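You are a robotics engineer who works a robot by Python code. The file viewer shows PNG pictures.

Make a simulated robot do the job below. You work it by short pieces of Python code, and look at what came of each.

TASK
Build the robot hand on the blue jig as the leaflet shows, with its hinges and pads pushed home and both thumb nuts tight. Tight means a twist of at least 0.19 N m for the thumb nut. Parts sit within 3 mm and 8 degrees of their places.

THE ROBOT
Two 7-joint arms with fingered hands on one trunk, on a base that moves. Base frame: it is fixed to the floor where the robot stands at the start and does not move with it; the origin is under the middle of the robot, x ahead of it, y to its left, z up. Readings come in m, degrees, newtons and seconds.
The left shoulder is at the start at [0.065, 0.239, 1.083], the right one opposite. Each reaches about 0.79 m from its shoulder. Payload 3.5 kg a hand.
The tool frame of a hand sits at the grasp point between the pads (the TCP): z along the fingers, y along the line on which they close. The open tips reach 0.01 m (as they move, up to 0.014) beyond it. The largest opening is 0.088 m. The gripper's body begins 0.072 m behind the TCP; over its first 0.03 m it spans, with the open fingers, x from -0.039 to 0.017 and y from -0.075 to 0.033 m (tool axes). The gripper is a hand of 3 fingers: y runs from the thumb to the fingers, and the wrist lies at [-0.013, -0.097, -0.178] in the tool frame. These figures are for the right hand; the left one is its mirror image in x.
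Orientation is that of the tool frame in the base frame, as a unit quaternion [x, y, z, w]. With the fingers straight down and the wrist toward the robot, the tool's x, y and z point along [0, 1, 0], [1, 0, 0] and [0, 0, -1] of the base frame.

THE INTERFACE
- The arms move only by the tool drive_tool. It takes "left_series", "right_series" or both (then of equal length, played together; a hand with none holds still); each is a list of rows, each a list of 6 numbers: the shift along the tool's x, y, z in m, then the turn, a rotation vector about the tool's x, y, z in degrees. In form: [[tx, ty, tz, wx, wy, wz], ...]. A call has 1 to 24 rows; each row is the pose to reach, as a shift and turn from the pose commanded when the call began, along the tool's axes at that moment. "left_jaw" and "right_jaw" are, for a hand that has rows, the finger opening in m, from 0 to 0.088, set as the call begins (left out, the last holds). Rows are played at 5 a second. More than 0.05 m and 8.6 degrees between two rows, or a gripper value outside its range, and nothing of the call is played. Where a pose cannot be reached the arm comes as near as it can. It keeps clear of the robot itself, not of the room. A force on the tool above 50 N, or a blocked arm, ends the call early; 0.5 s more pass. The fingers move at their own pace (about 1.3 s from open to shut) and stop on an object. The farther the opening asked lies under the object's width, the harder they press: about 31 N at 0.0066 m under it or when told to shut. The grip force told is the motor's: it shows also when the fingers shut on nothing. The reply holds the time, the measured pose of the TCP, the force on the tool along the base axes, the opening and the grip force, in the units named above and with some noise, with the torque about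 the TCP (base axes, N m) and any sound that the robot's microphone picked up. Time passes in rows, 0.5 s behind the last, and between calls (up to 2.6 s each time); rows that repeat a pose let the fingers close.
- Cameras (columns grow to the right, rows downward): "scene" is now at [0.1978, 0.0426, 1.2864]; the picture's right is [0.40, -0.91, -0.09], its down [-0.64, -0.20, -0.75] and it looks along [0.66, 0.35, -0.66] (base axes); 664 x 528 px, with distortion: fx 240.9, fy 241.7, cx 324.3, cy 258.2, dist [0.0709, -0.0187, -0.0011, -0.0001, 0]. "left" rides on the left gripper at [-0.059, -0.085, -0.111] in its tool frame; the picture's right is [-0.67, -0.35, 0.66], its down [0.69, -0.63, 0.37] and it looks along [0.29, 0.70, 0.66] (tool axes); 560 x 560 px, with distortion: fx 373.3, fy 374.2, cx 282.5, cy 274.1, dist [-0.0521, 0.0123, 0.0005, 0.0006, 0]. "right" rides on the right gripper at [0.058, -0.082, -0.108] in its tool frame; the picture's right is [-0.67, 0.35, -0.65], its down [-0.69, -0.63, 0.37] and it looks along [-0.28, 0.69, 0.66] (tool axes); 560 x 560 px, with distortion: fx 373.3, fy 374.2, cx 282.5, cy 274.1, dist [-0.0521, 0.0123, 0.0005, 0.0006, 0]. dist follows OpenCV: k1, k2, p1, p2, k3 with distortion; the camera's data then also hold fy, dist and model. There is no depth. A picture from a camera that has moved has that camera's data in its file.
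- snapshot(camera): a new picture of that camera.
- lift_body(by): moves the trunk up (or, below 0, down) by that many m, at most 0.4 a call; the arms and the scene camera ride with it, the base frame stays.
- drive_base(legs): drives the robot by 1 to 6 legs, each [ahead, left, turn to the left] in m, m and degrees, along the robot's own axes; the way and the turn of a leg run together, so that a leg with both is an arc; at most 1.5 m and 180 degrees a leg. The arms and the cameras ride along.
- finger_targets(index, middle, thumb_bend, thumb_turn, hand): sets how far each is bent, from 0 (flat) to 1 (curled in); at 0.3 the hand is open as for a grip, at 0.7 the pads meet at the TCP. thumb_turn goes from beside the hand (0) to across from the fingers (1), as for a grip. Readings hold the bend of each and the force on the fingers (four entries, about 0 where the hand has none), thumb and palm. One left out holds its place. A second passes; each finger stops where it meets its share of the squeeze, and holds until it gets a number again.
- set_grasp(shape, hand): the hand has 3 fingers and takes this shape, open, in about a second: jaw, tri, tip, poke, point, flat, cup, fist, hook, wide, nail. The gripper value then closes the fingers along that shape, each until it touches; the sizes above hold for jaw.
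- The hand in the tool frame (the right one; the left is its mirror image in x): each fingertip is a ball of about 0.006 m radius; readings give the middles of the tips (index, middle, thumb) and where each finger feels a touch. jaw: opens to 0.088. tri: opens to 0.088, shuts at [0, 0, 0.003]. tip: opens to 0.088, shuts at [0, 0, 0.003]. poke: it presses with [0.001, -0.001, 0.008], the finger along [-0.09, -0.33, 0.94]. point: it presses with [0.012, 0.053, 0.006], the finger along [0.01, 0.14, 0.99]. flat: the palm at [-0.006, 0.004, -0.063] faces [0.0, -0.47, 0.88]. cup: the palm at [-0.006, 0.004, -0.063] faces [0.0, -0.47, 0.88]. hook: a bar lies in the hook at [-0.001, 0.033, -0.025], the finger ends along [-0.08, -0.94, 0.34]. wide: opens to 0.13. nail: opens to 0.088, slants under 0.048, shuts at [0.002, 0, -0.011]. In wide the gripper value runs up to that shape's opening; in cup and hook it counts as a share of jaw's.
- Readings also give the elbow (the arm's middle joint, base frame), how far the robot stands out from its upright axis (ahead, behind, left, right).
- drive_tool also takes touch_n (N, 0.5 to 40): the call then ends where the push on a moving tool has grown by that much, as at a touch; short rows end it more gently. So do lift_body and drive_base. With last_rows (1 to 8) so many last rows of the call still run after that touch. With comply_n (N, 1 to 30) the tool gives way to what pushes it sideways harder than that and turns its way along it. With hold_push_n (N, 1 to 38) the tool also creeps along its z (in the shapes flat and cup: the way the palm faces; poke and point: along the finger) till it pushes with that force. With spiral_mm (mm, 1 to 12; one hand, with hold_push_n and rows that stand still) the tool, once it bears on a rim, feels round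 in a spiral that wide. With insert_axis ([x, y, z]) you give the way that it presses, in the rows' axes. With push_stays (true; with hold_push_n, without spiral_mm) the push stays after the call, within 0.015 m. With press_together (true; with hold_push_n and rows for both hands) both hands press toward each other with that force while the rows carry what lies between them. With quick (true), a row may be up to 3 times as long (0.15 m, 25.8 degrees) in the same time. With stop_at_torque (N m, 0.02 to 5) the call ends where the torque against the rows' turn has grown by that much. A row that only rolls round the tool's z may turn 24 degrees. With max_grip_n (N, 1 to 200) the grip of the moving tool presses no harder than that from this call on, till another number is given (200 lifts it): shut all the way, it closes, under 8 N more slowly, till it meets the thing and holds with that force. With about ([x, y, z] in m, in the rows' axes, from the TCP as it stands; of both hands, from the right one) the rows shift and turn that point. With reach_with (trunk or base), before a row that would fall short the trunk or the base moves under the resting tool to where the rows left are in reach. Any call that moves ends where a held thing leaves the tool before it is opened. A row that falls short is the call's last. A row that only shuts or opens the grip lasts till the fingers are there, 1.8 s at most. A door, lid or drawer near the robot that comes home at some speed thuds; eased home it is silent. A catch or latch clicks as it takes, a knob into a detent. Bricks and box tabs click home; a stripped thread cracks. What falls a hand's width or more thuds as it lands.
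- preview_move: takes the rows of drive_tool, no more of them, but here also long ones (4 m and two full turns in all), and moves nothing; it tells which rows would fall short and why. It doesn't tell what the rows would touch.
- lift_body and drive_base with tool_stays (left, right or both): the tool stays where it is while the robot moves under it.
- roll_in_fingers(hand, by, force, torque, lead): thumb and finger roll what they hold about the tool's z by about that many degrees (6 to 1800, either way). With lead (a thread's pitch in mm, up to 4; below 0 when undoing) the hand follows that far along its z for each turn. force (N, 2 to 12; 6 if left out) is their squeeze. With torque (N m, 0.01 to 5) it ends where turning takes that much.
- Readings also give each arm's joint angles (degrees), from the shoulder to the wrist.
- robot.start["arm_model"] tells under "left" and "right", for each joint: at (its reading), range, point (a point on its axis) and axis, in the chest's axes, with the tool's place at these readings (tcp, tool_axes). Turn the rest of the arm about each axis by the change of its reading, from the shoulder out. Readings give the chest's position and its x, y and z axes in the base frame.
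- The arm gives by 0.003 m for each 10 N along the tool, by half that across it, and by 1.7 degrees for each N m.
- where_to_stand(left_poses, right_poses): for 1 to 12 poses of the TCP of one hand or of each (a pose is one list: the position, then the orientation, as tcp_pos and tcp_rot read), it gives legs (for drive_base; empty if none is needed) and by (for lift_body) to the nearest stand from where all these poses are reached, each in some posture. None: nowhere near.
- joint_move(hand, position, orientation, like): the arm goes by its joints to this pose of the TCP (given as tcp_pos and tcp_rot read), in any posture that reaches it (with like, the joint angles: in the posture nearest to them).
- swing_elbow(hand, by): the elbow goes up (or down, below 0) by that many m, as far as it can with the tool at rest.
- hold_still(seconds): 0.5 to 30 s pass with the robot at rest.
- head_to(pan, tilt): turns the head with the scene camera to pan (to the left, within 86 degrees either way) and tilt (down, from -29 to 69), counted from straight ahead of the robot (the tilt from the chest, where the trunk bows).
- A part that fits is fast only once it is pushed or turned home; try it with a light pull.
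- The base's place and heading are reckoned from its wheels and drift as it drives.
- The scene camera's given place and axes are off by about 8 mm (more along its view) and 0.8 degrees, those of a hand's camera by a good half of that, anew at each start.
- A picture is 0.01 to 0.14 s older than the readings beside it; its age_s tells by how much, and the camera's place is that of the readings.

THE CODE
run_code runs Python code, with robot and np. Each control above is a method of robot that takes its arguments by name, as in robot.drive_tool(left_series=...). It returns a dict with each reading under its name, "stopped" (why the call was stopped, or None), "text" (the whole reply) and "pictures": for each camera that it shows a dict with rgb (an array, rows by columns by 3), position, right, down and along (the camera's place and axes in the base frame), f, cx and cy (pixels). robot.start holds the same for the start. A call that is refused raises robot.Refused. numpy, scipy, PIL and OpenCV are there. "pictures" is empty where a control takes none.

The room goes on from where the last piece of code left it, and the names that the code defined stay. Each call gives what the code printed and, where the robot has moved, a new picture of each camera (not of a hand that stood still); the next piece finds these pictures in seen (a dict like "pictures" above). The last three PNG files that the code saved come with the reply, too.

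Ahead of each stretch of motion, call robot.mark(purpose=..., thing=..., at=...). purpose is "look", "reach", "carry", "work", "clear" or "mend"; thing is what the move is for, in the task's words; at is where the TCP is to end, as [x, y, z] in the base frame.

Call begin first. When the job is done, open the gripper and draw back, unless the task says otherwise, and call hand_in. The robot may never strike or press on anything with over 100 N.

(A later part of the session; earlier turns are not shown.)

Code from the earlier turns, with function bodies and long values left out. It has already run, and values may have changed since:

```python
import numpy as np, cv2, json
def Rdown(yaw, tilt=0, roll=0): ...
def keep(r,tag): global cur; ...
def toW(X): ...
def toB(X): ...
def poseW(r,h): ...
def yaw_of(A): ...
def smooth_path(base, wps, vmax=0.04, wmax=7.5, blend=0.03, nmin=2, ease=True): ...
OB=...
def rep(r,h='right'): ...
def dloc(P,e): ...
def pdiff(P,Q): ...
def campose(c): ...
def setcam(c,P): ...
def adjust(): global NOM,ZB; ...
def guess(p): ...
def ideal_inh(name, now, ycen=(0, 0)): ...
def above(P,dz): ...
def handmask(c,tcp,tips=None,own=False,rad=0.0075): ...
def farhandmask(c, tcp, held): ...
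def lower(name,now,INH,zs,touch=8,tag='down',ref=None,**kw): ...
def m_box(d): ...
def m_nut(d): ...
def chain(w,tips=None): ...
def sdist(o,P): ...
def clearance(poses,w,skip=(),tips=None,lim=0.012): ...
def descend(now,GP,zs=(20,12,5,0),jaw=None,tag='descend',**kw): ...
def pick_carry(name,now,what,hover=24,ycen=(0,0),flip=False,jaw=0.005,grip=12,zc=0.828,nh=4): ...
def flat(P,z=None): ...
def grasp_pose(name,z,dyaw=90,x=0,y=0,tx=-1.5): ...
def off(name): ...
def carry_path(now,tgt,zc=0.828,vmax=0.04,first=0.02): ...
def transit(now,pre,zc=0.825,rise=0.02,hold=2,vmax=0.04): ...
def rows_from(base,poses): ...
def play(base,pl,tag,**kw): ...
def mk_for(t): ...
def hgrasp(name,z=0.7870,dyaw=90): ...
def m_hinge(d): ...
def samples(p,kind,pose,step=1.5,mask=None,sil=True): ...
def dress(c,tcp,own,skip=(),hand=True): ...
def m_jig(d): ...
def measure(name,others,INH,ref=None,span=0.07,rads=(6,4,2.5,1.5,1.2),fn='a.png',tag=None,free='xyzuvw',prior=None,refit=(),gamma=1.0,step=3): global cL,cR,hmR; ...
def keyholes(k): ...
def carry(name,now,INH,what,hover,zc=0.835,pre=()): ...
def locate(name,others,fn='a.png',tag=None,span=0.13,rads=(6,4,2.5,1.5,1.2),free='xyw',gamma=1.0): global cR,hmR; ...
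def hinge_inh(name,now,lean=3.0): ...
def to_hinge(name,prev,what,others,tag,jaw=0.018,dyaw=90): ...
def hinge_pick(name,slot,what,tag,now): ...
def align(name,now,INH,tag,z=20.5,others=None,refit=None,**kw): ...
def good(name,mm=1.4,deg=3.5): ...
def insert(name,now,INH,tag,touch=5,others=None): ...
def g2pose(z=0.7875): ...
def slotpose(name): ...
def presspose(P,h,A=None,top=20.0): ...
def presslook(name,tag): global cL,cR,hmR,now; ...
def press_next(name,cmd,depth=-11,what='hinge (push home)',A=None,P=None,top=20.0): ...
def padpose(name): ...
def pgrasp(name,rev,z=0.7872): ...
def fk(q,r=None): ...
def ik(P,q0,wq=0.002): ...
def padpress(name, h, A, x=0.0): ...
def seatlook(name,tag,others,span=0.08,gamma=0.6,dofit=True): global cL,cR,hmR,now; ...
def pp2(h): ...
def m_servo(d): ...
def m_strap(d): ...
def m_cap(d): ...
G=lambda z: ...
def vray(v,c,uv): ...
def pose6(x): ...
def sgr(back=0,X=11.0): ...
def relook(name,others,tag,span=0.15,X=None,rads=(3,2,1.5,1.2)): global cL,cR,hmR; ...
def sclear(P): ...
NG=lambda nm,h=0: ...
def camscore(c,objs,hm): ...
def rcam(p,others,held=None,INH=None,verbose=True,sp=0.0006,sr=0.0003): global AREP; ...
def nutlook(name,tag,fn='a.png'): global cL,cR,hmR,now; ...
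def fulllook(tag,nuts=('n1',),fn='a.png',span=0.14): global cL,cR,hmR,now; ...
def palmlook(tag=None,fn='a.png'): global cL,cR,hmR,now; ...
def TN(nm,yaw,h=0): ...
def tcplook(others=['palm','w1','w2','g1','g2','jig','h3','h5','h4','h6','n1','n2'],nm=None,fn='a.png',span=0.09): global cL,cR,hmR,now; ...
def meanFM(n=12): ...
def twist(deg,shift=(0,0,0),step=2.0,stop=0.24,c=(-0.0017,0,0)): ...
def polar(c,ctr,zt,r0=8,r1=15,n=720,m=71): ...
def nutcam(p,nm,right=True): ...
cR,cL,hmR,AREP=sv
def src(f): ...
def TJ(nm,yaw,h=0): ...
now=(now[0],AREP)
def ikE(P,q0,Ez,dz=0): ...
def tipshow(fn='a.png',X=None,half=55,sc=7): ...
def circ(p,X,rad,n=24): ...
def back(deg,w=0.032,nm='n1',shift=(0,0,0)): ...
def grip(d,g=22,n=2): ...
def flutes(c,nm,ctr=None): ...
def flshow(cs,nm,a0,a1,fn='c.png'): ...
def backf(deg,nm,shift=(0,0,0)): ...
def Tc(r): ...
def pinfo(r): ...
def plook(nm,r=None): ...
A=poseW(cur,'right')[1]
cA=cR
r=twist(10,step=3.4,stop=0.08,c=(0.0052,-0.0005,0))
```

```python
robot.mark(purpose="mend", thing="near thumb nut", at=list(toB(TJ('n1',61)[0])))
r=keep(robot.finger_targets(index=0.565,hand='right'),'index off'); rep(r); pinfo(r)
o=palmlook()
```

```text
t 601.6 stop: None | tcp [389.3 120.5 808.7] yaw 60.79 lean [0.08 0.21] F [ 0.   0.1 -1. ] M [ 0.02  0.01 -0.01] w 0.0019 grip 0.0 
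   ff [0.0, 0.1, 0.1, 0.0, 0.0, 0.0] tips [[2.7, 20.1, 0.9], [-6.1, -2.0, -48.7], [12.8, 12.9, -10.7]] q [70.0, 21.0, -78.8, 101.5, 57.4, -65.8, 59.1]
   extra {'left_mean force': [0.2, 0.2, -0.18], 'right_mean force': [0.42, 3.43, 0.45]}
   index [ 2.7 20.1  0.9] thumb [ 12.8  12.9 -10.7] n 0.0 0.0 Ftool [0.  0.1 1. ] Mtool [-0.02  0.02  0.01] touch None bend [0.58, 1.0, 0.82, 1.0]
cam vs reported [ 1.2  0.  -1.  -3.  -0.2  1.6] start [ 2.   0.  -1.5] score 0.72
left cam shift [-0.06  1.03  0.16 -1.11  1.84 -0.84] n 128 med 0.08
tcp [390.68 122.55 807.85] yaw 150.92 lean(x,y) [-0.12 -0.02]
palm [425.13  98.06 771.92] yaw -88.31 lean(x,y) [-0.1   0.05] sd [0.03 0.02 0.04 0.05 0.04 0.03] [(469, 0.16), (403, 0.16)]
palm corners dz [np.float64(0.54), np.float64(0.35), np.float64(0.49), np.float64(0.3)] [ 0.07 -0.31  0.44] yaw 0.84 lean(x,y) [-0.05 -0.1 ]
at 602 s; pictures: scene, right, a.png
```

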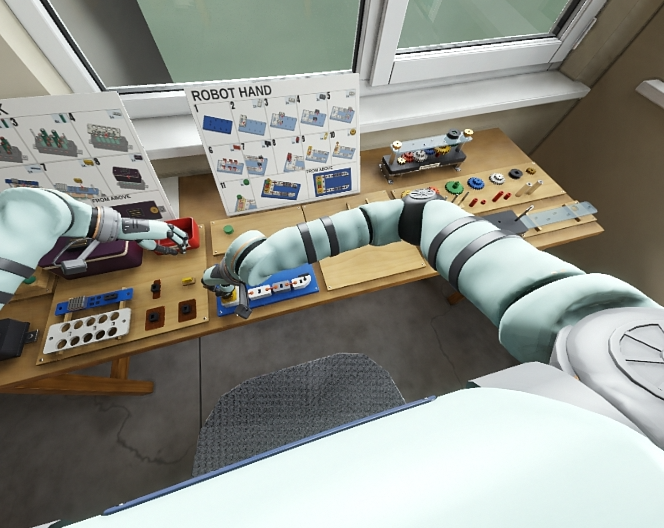

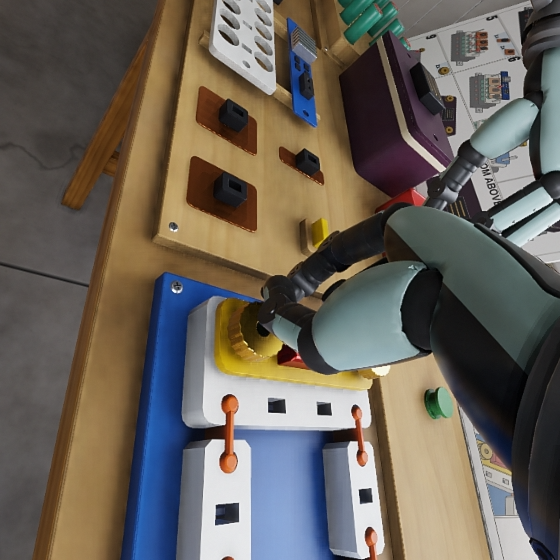

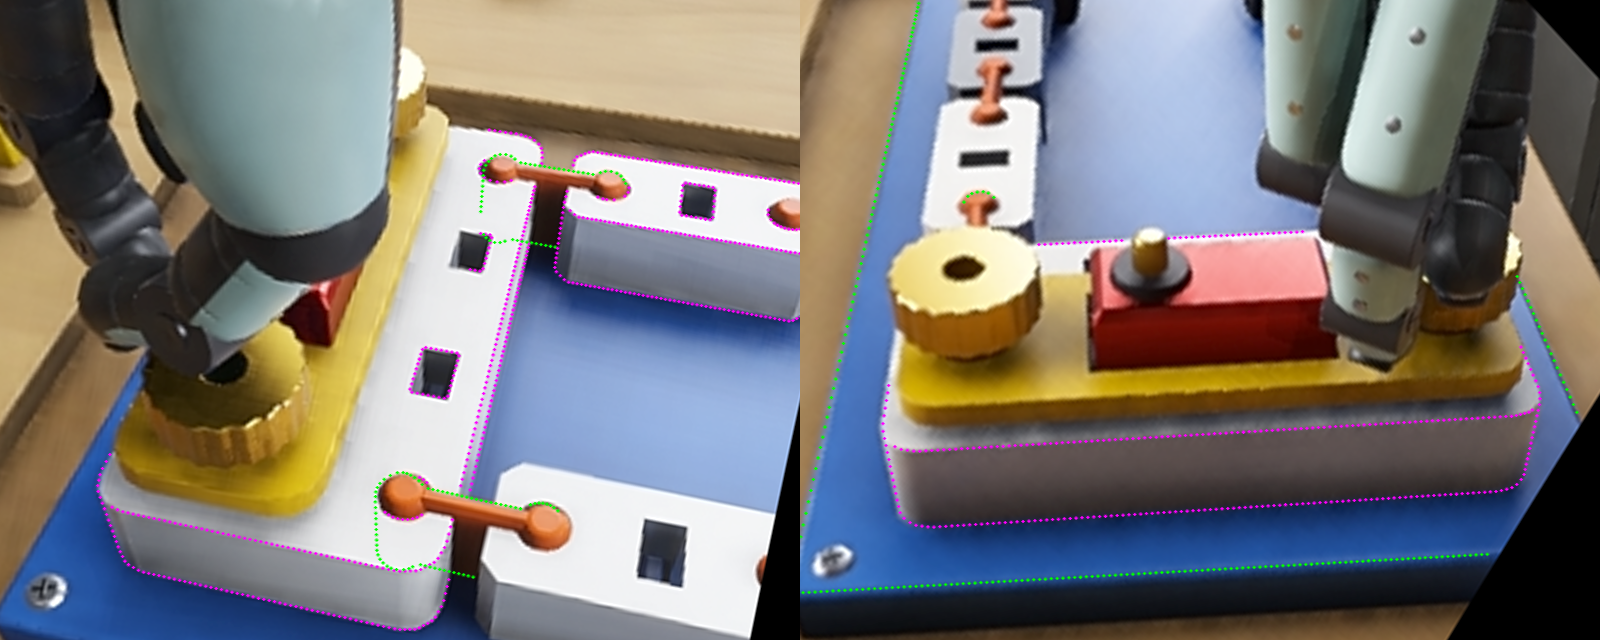

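```python
now=(now[0],AREP)
NCT=np.array([0.0028,-0.0003,0])
def TT(nm,yaw,z): A=Rdown(yaw); return (np.r_[OB[nm][1][0][:2],z]-A@NCT,A)
tg=TT('n2',124,0.8085)
robot.mark(purpose="reach", thing="far thumb nut", at=list(toB(tg[0])))
up=[(now[0]+[0,0,0.008],now[1]),(now[0]+[0.001,0,0.020],Rdown(64))]
r=play(now,up,'up')
wps=[(np.r_[now[0][:2]+[0.008,0],0.835],Rdown(72)),(np.r_[tg[0][:2],0.835],Rdown(122)),tg]
pl=smooth_path(up[-1],wps,vmax=0.02,wmax=7.5,blend=0.008)
print(len(pl),[(p[0]*1000).round(0).tolist()+[round(yaw_of(p[1]))] for p in pl])
r=play(up[-1],pl,'to n2',right_jaw=0.033); pinfo(r); c=plook('n2'); print(toW(cur['right_elbow']))
```

```text
t 602.4 stop: None | tcp [390.4 121.  829.8] yaw 64.03 lean [0.15 0.07] F [ 0.6  0.5 -0.1] M [ 0.01 -0.   -0.01] w 0.0026 grip 0.1 
   ff [0.0, 0.0, 0.1, 0.1, 0.0, 0.0] tips [[4.8, 21.4, 3.1], [-6.1, -2.0, -48.7], [12.8, 12.9, -10.7]] q [72.9, 22.1, -78.0, 102.7, 61.8, -65.6, 55.6]
   extra {"right joints allow a turn about the tool's z of": [90.0, -130.0]}
11 [[395.0, 123.0, 831.0, 67], [402.0, 123.0, 835.0, 74], [411.0, 123.0, 835.0, 81], [420.0, 124.0, 835.0, 88], [429.0, 125.0, 835.0, 95], [439.0, 125.0, 835.0, 101], [448.0, 126.0, 835.0, 108], [457.0, 126.0, 835.0, 115], [466.0, 127.0, 833.0, 122], [467.0, 127.0, 818.0, 123], [467.0, 127.0, 808.0, 124]]
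t 605.0 stop: None | tcp [466.  125.8 810.1] yaw 124.13 lean [-0.09 -0.13] F [-0.1 -0.1  0.3] M [-0.01  0.01 -0.04] w 0.0338 grip 0.0 
   ff [0.0, 0.1, 0.0, 0.0, 0.1, 0.0] tips [[0.0, 21.7, 3.7], [-7.5, -3.1, -39.9], [-0.6, -22.8, 2.0]] q [78.0, 4.9, -66.9, 46.6, 127.4, -83.1, -54.3]
   extra {"right joints allow a turn about the tool's z of": [170.0, -10.0]}
   index [ 0.  21.7  3.7] thumb [ -0.6 -22.8   2. ] n 0.0 0.1 Ftool [ 0.1  0.  -0.3] Mtool [-0.    0.01  0.04] touch None bend [0.55, 0.93, 0.54, 1.0]
cam vs reported [  2.4   0.8   0.7 -11.    1.7  -5.8] start [ 2.   0.  -1.5] score 0.45
tcp [468.5 127.3 807.1] yaw 123.7 | n2 moved [0. 0. 0.] in tool [ 4.2  0.3 10.1]
   centre [ 3.7  0.3 10.1] a_i -10 a_t -10 T -0.040
[array([456.4, 145.3, 803.3]), array([476.6, 129.4, 847. ]), array([481.6, 108.7, 805.3])]
[ 0.347  -0.166   1.0436]
at 605 s; pictures: scene, right, a.png, b.png
```

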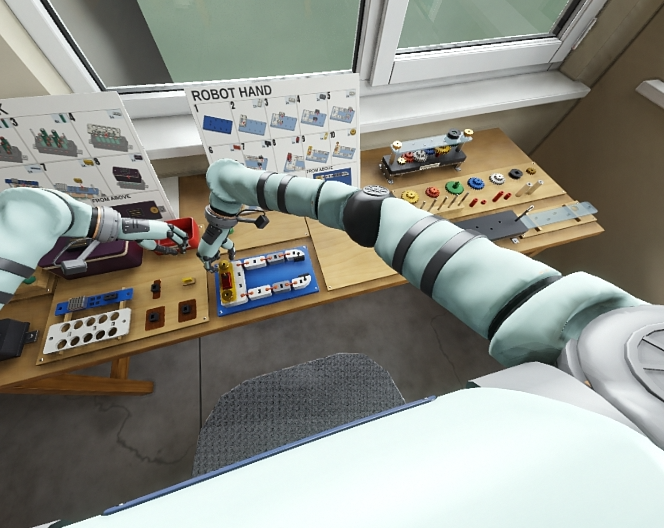

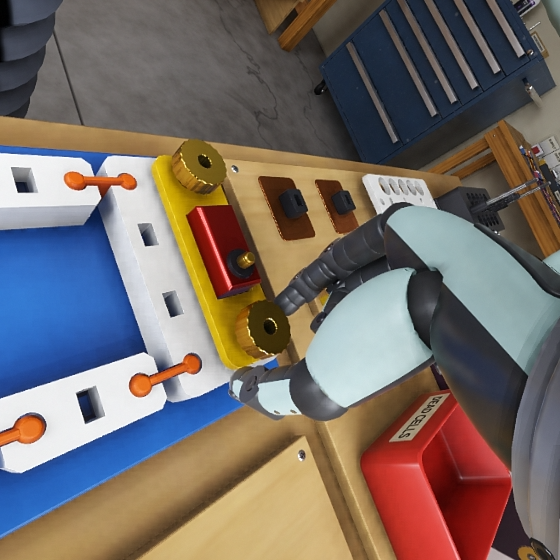

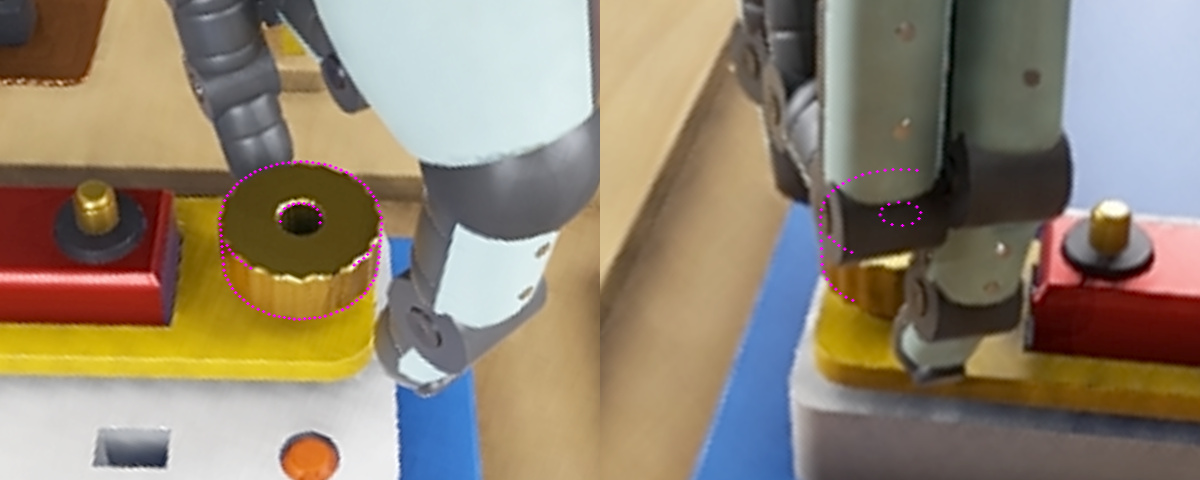

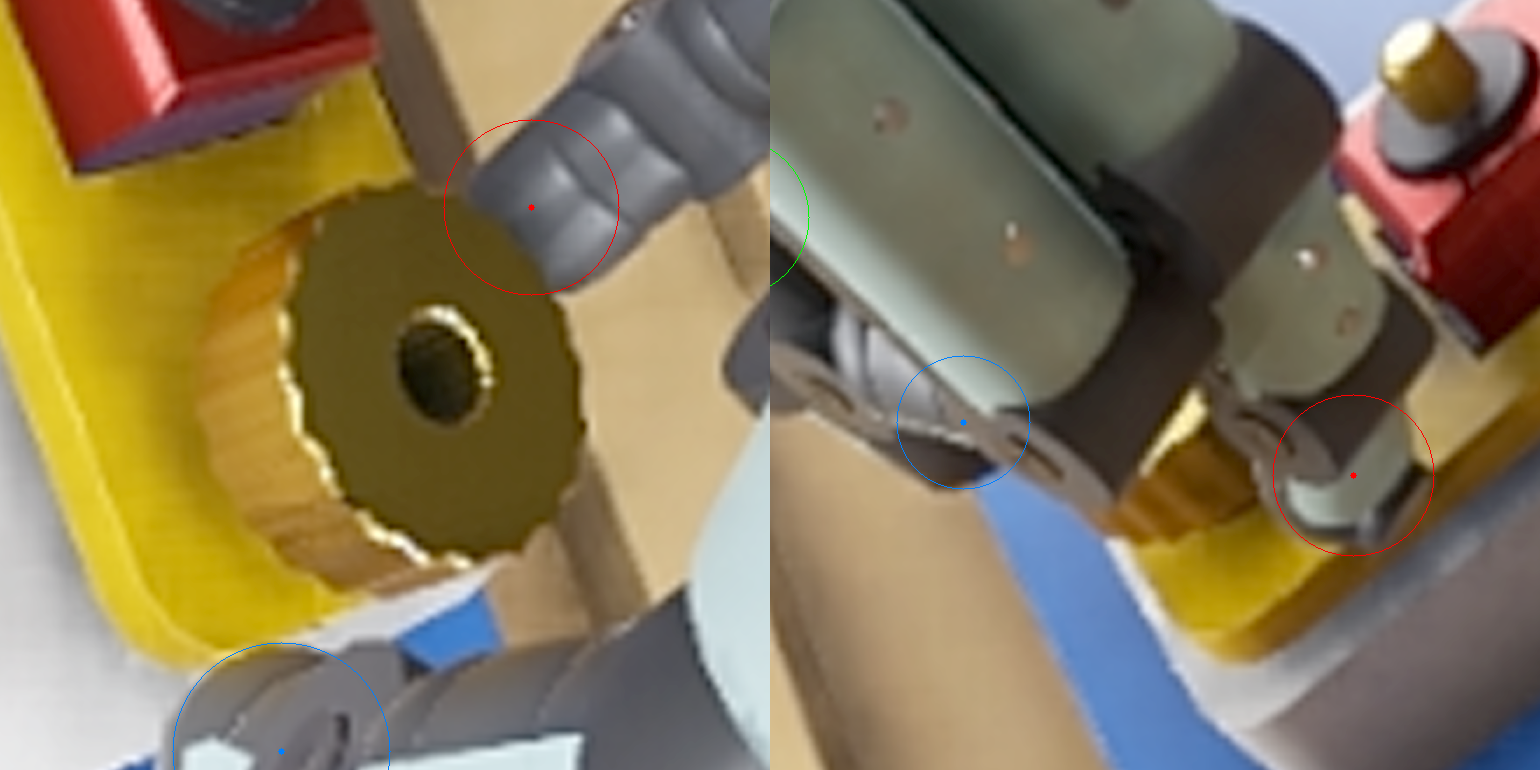

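```python
sv={k:(OB[k][0],OB[k][1]) for k in('strap','n1','n2')}
fulllook('150',nuts=('n1','n2'),fn='b.png')
for k in sv: OB[k][1]=sv[k][1]
tcplook(nm='n2')
```

```text
cam vs reported [  2.2   1.8   1.1 -16.   -0.3  -2.7] start [ 2.   0.  -1.5] score 0.49
tcp [468.19 127.67 806.89] yaw -146.12 lean(x,y) [-0.15 -0.95]
strap off [-1.13 -0.18 -0.05] yaw 0.45 lean(x,y) [0.16 2.58] top at studs [np.float64(0.25), np.float64(-0.06)]
n1 off [ 0.08 -0.91 -0.34] yaw 0.01 lean(x,y) [-1.26  1.14] in tool [71.  42.9 10.5]
n2 off [-0.44 -0.5  -0.42] yaw 0.03 lean(x,y) [-1.19  2.77] in tool [ 4.1  0.  10.3]
cam vs reported [  2.3   0.6   0.7 -10.    1.5  -6.4] start [ 3.  -1.   0.5] score 0.45
tcp [468.5 127.2 807.2] yaw 123.7 | n2 moved [0. 0. 0.] in tool [ 4.2  0.3 10.2]
at 605 s; pictures: b.png, a.png
```

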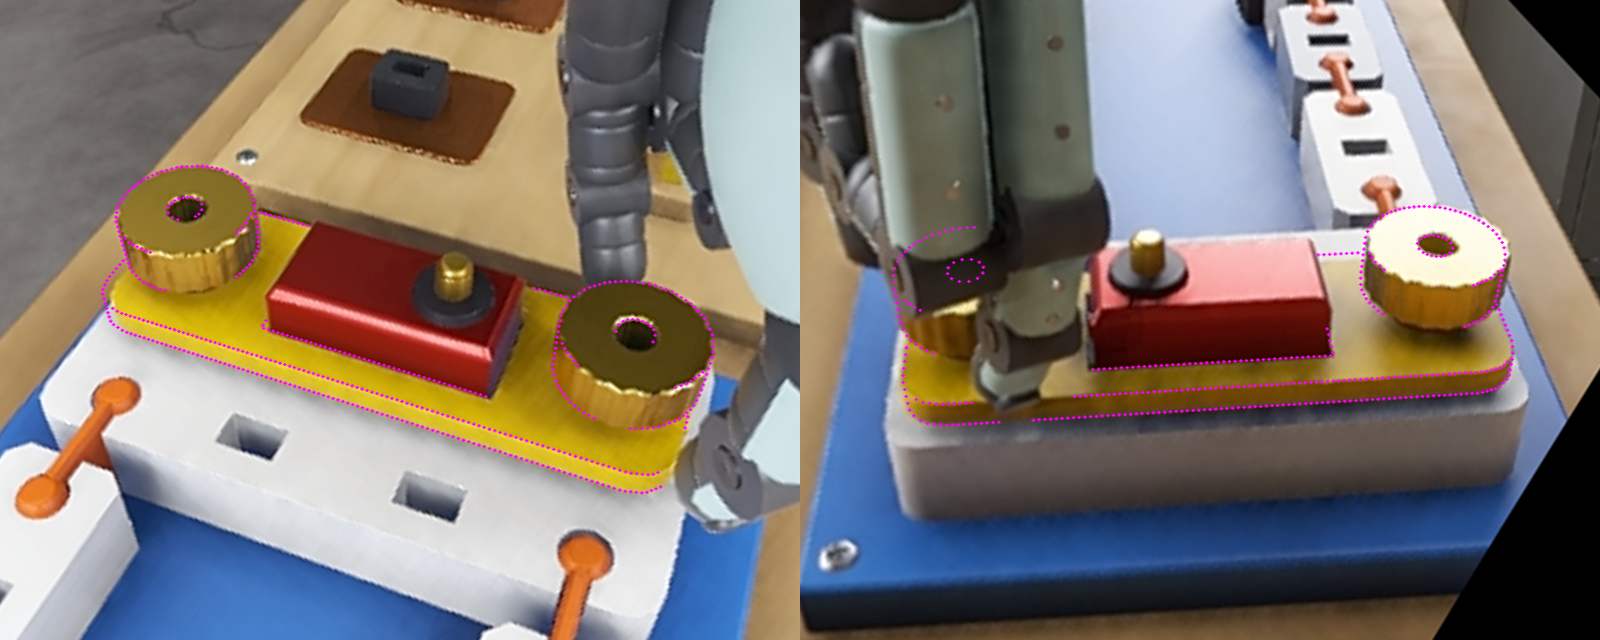

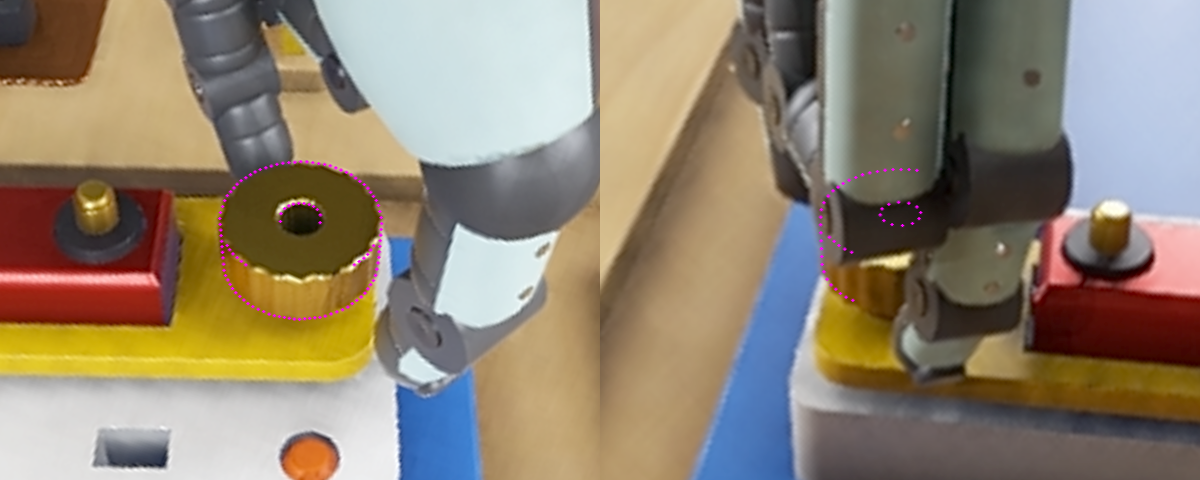

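```python
robot.mark(purpose="work", thing="far thumb nut", at=list(toB(TT('n2',80,0.8085)[0])))
cA=cR
d=[0.0004,0.0,-0.0005,0,0,0]
r=keep(robot.drive_tool(right_series=[d]*5,right_jaw=0.0,max_grip_n=24),'pinch'); rep(r); pinfo(r); c=plook('n2'); flshow([cA,cR],'n2',180,300)
```

```text
t 607.1 stop: None | tcp [466.2 125.1 809.3] yaw 124.03 lean [0. 0.] F [0.8 2.5 0.4] M [ 0.02 -0.   -0.04] w 0.0172 grip 12.5 
   ff [21.8, 0.0, 0.0, 0.0, 21.0, 0.1] tips [[-0.8, 14.7, 3.1], [-6.5, -3.4, -48.5], [-1.6, -13.6, 2.2]] q [77.8, 5.2, -67.1, 47.4, 127.1, -82.7, -53.9]
   extra {'left_mean force': [-0.04, 0.02, 0.01], 'right_mean force': [1.3, 2.0, -0.41], 'right_touch': [[0.0009, 0.0113, 0.0029], None, [-0.0003, -0.0113, 0.0016]], "right joints allow a turn about the tool's z of": [170.0, -10.0]}
   index [-0.8 14.7  3.1] thumb [ -1.6 -13.6   2.2] n 21.8 21.0 Ftool [-2.   1.6 -0.4] Mtool [-0.01 -0.01  0.04] touch [[0.0009, 0.0113, 0.0029], None, [-0.0003, -0.0113, 0.0016]] bend [0.63, 0.99, 0.62, 1.0]
cam vs reported [ 1.7  0.7  0.4 -9.  -4.4 -6.1] start [ 3.  -1.   0.5] score 0.56
tcp [468.7 128.  807.9] yaw 123.5 | n2 moved [-0.1 -0.1  0. ] in tool [ 5.  -0.2 10.8]
   centre [ 4.5 -0.2 10.8] a_i -20 a_t -24 T -0.033
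[array([461.3, 140.7, 804.7]), array([475.8, 129.3, 856.4]), array([477.6, 117.6, 805.9])]
at 607 s; pictures: scene, right, a.png, b.png, c.png
```

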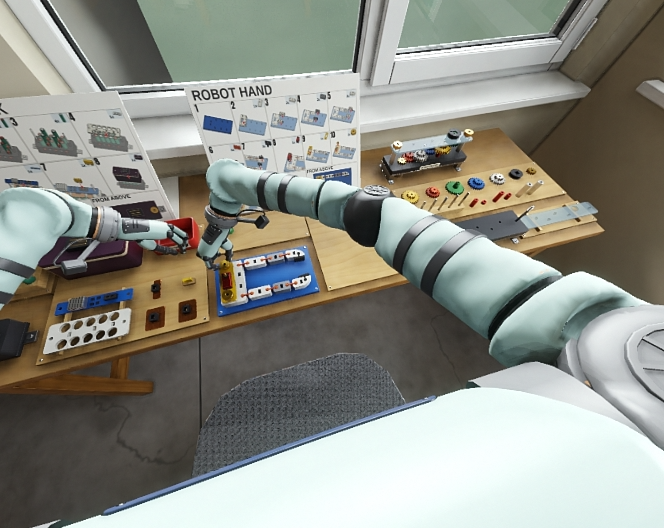

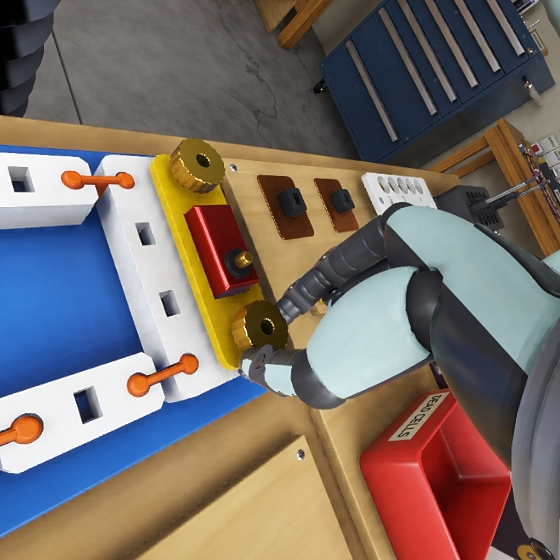

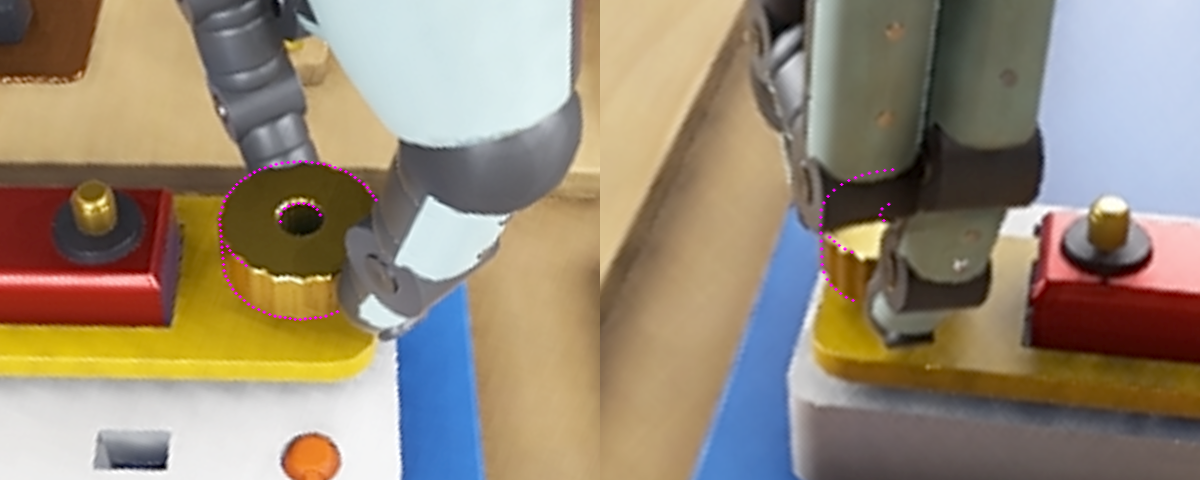

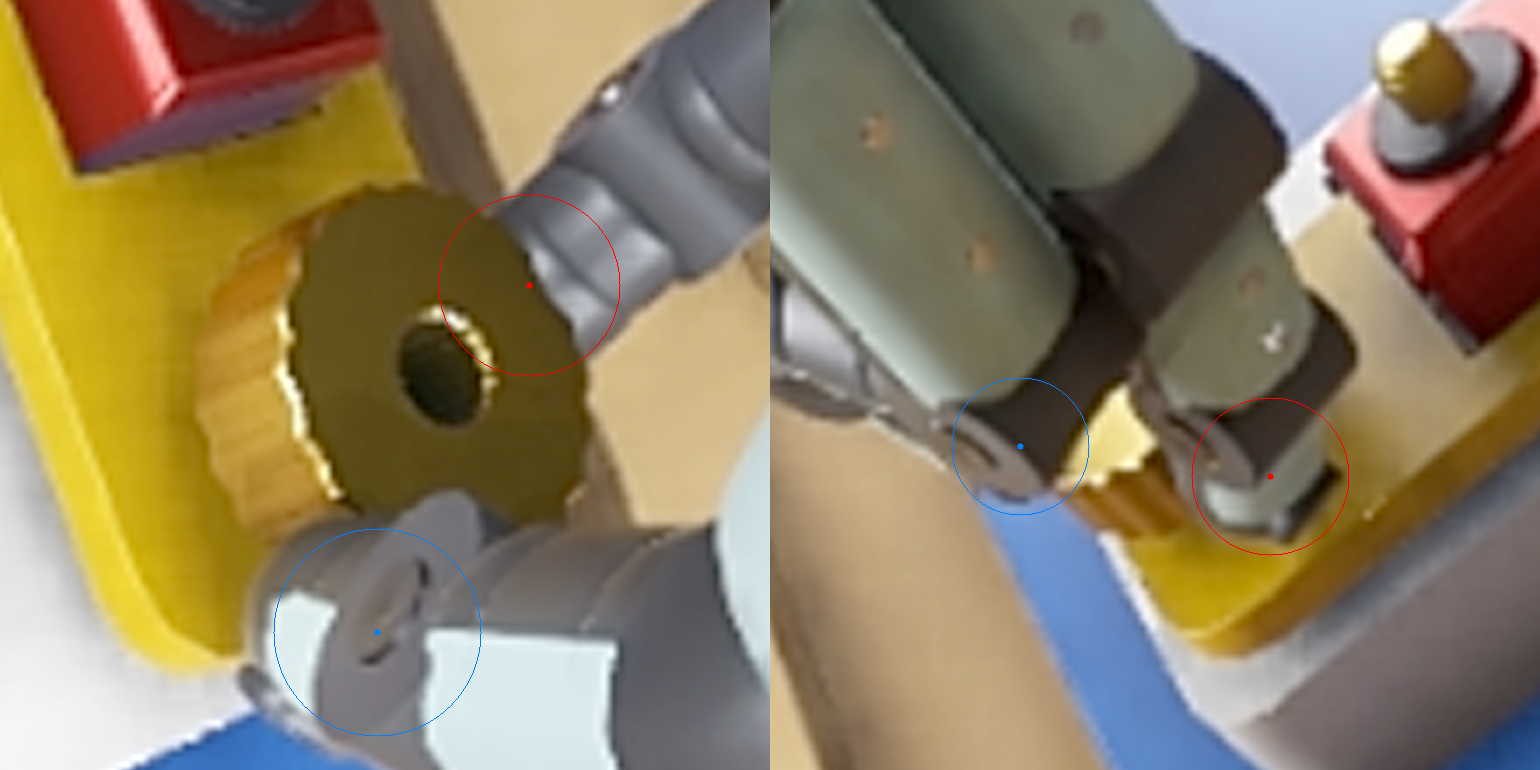

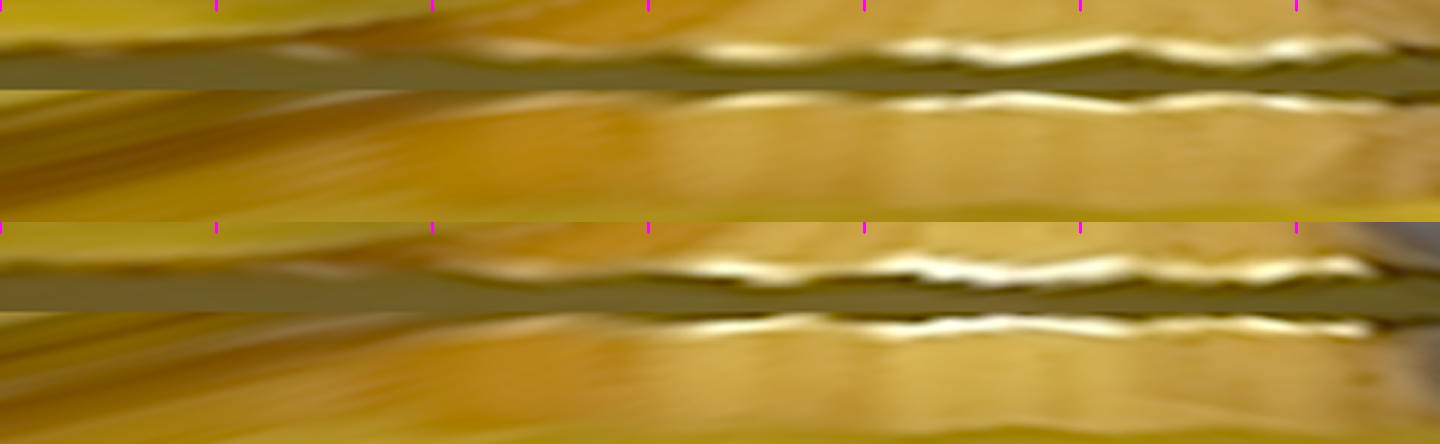

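```python
r=keep(robot.drive_tool(right_series=[[0.]*6],max_grip_n=3),'ease'); rep(r); pinfo(r)
r=keep(robot.finger_targets(thumb_turn=0.945,hand='right'),'thumb on'); rep(r); pinfo(r); c=plook('n2'); flshow([cA,cR],'n2',160,280)
```

```text
t 608.0 stop: None | tcp [467.  126.2 809.7] yaw 123.92 lean [-0.02  0.11] F [3.8 3.2 0.2] M [-0.    0.04 -0.05] w 0.0191 grip 5.2 
   ff [7.5, 0.0, 0.0, 0.0, 6.0, 0.1] tips [[-0.8, 14.7, 3.1], [-7.5, -2.1, -49.7], [1.1, -13.8, 2.1]] q [77.9, 5.3, -67.0, 47.4, 127.1, -82.6, -53.8]
   extra {'left_mean force': [-0.2, -0.07, -0.24], 'right_mean force': [3.35, 4.17, 0.31], 'right_touch': [[0.0017, 0.0122, 0.0023], None, [0.0012, -0.0111, 0.0015]], "right joints allow a turn about the tool's z of": [170.0, -10.0]}
   index [-0.8 14.7  3.1] thumb [  1.1 -13.8   2.1] n 7.5 6.0 Ftool [-5.   0.5 -0.2] Mtool [-0.02  0.03  0.05] touch [[0.0017, 0.0122, 0.0023], None, [0.0012, -0.0111, 0.0015]] bend [0.62, 1.0, 0.61, 1.0]
t 608.9 stop: None | tcp [466.7 126.1 809.8] yaw 124.03 lean [0. 0.] F [ 2.4  2.1 -0.2] M [ 0.03 -0.02  0.03] w 0.0165 grip 3.4 
   ff [3.3, 0.0, 0.1, 0.1, 2.3, 0.0] tips [[-0.4, 14.5, 3.5], [-7.0, -1.9, -49.3], [1.4, -15.9, 2.8]] q [77.9, 5.2, -67.0, 47.3, 127.1, -82.8, -53.9]
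   extra {'left_mean force': [0.27, 0.05, -0.14], 'right_mean force': [2.3, 3.29, 0.09], 'right_touch': [[0.0024, 0.012, 0.0027], None, [0.0028, -0.0113, 0.0019]]}
   index [-0.4 14.5  3.5] thumb [  1.4 -15.9   2.8] n 3.3 2.3 Ftool [-3.2  0.4  0.2] Mtool [-0.01 -0.03 -0.03] touch [[0.0024, 0.012, 0.0027], None, [0.0028, -0.0113, 0.0019]] bend [0.61, 1.0, 0.61, 1.0]
cam vs reported [  0.6   2.2   1.3 -10.6  -6.   -6.3] start [2.  1.  0.5] score 0.59
tcp [467.8 127.9 808.3] yaw 123.7 | n2 moved [ 0.1 -0.1  0. ] in tool [ 4.  -0.7 11.2]
   centre [ 3.5 -0.7 11.2] a_i -14 a_t -8 T 0.029
[array([460.1, 140.2, 804.6]), array([474.3, 130.8, 857.6]), array([475.4, 113.9, 805.7])]
at 609 s; pictures: scene, a.png, b.png, c.png
```

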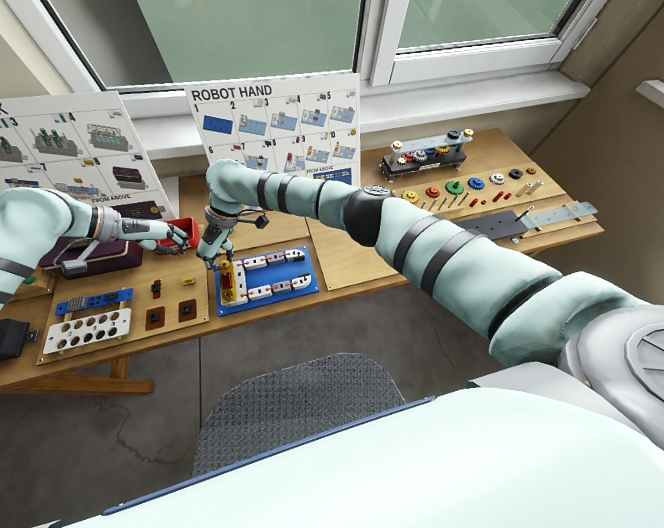

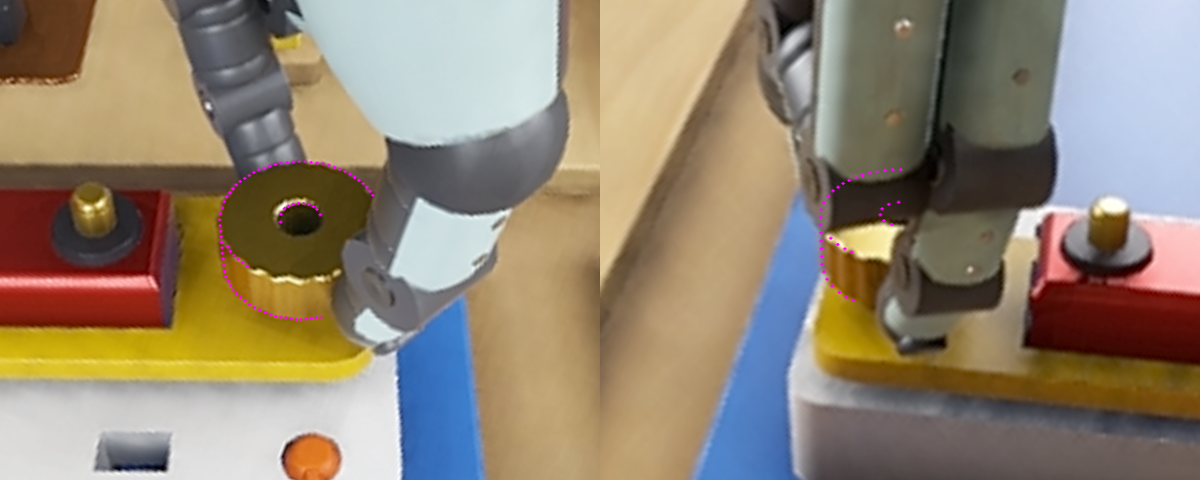

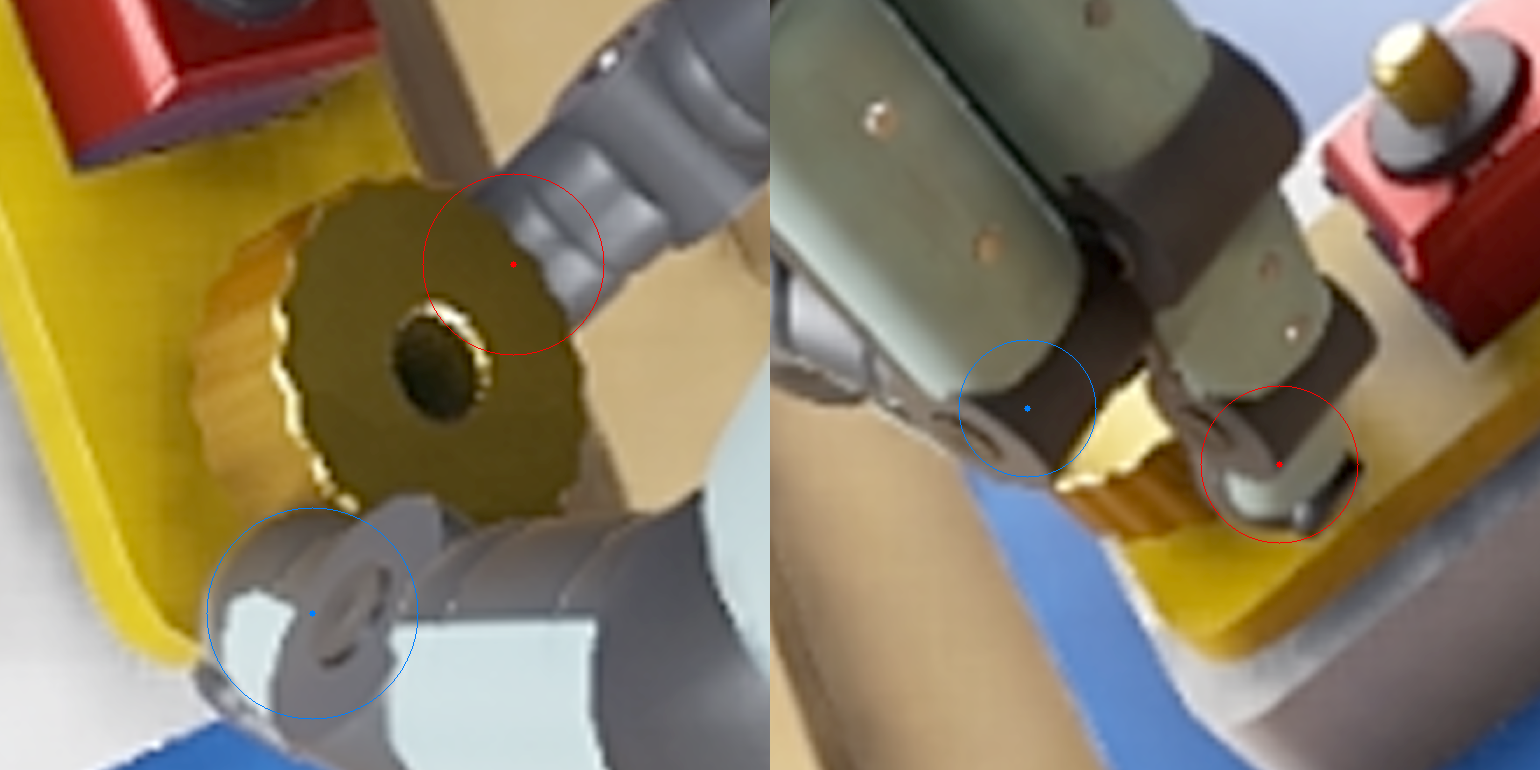

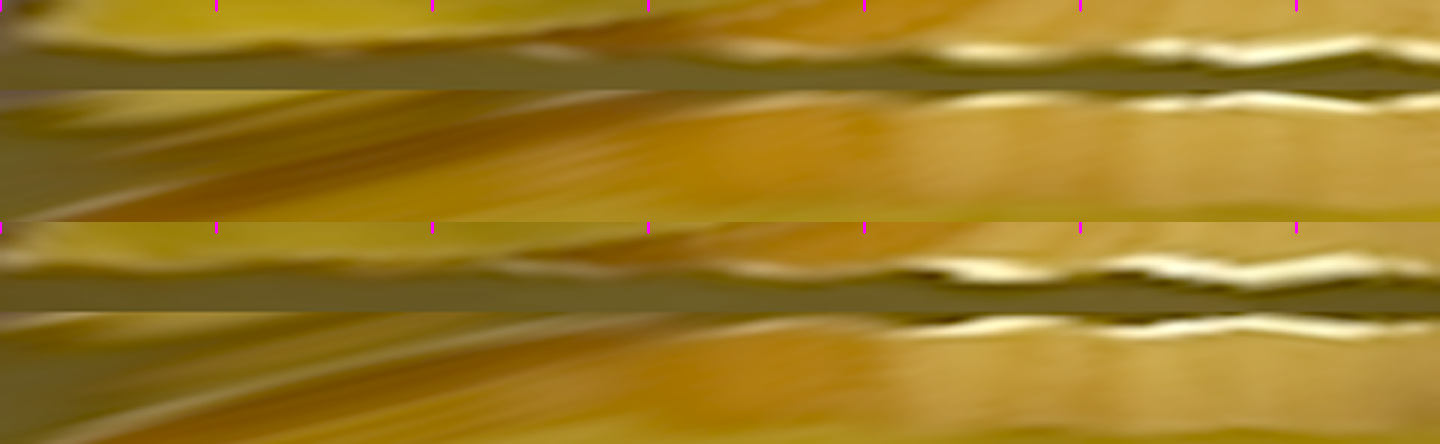

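```python
cA=cR
r=keep(robot.drive_tool(right_series=[[-0.0008,0,0,0,0,0]]*2,max_grip_n=24),'squeeze'); rep(r); pinfo(r); c=plook('n2'); flshow([cA,cR],'n2',160,280)
```

```text
t 610.1 stop: stopped in row 2 (right hand): the held thing left the tool; the commanded pose is now the measured one | tcp [464.5 125.6 809.8] yaw 123.92 lean [ 0.02 -0.11] F [-2.1 -0.1  0.1] M [-0.01  0.04 -0.1 ] w 0.0173 grip 3.9 
   ff [3.1, 0.0, 0.1, 0.1, 4.4, 0.1] tips [[0.0, 14.9, 2.8], [-7.0, -1.9, -49.3], [9.3, -15.7, 2.7]] q [77.9, 5.2, -67.0, 47.3, 127.2, -82.8, -53.8]
   extra {'right_touch': [[-0.0006, 0.0117, 0.003], None, [0.0056, -0.0125, 0.001]], "right joints allow a turn about the tool's z of": [170.0, -10.0], 'stopped in row 2 (right hand)': 'the held thing left the tool; the commanded pose is now the measured one'}
   index [ 0.  14.9  2.8] thumb [  9.3 -15.7   2.7] n 3.1 4.4 Ftool [ 1.8  1.1 -0.1] Mtool [-0.02  0.04  0.1 ] touch [[-0.0006, 0.0117, 0.003], None, [0.0056, -0.0125, 0.001]] bend [0.61, 1.0, 0.62, 0.96]
cam vs reported [ 1.3  1.8 -0.4 -8.2 -2.4  1.1] start [ 1.   1.  -1.5] score 0.64
tcp [466.2 127.2 808.4] yaw 124.0 | n2 moved [ 0.3 -0.2  0. ] in tool [ 2.2 -1.1 11.4]
   centre [ 1.7 -1.1 11.4] a_i -6 a_t 28 T -0.096
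[array([457.9, 139.5, 805.5]), array([473. , 130. , 857.7]), array([467.3, 108.9, 805.9])]
at 610 s; pictures: scene, a.png, b.png, c.png
```

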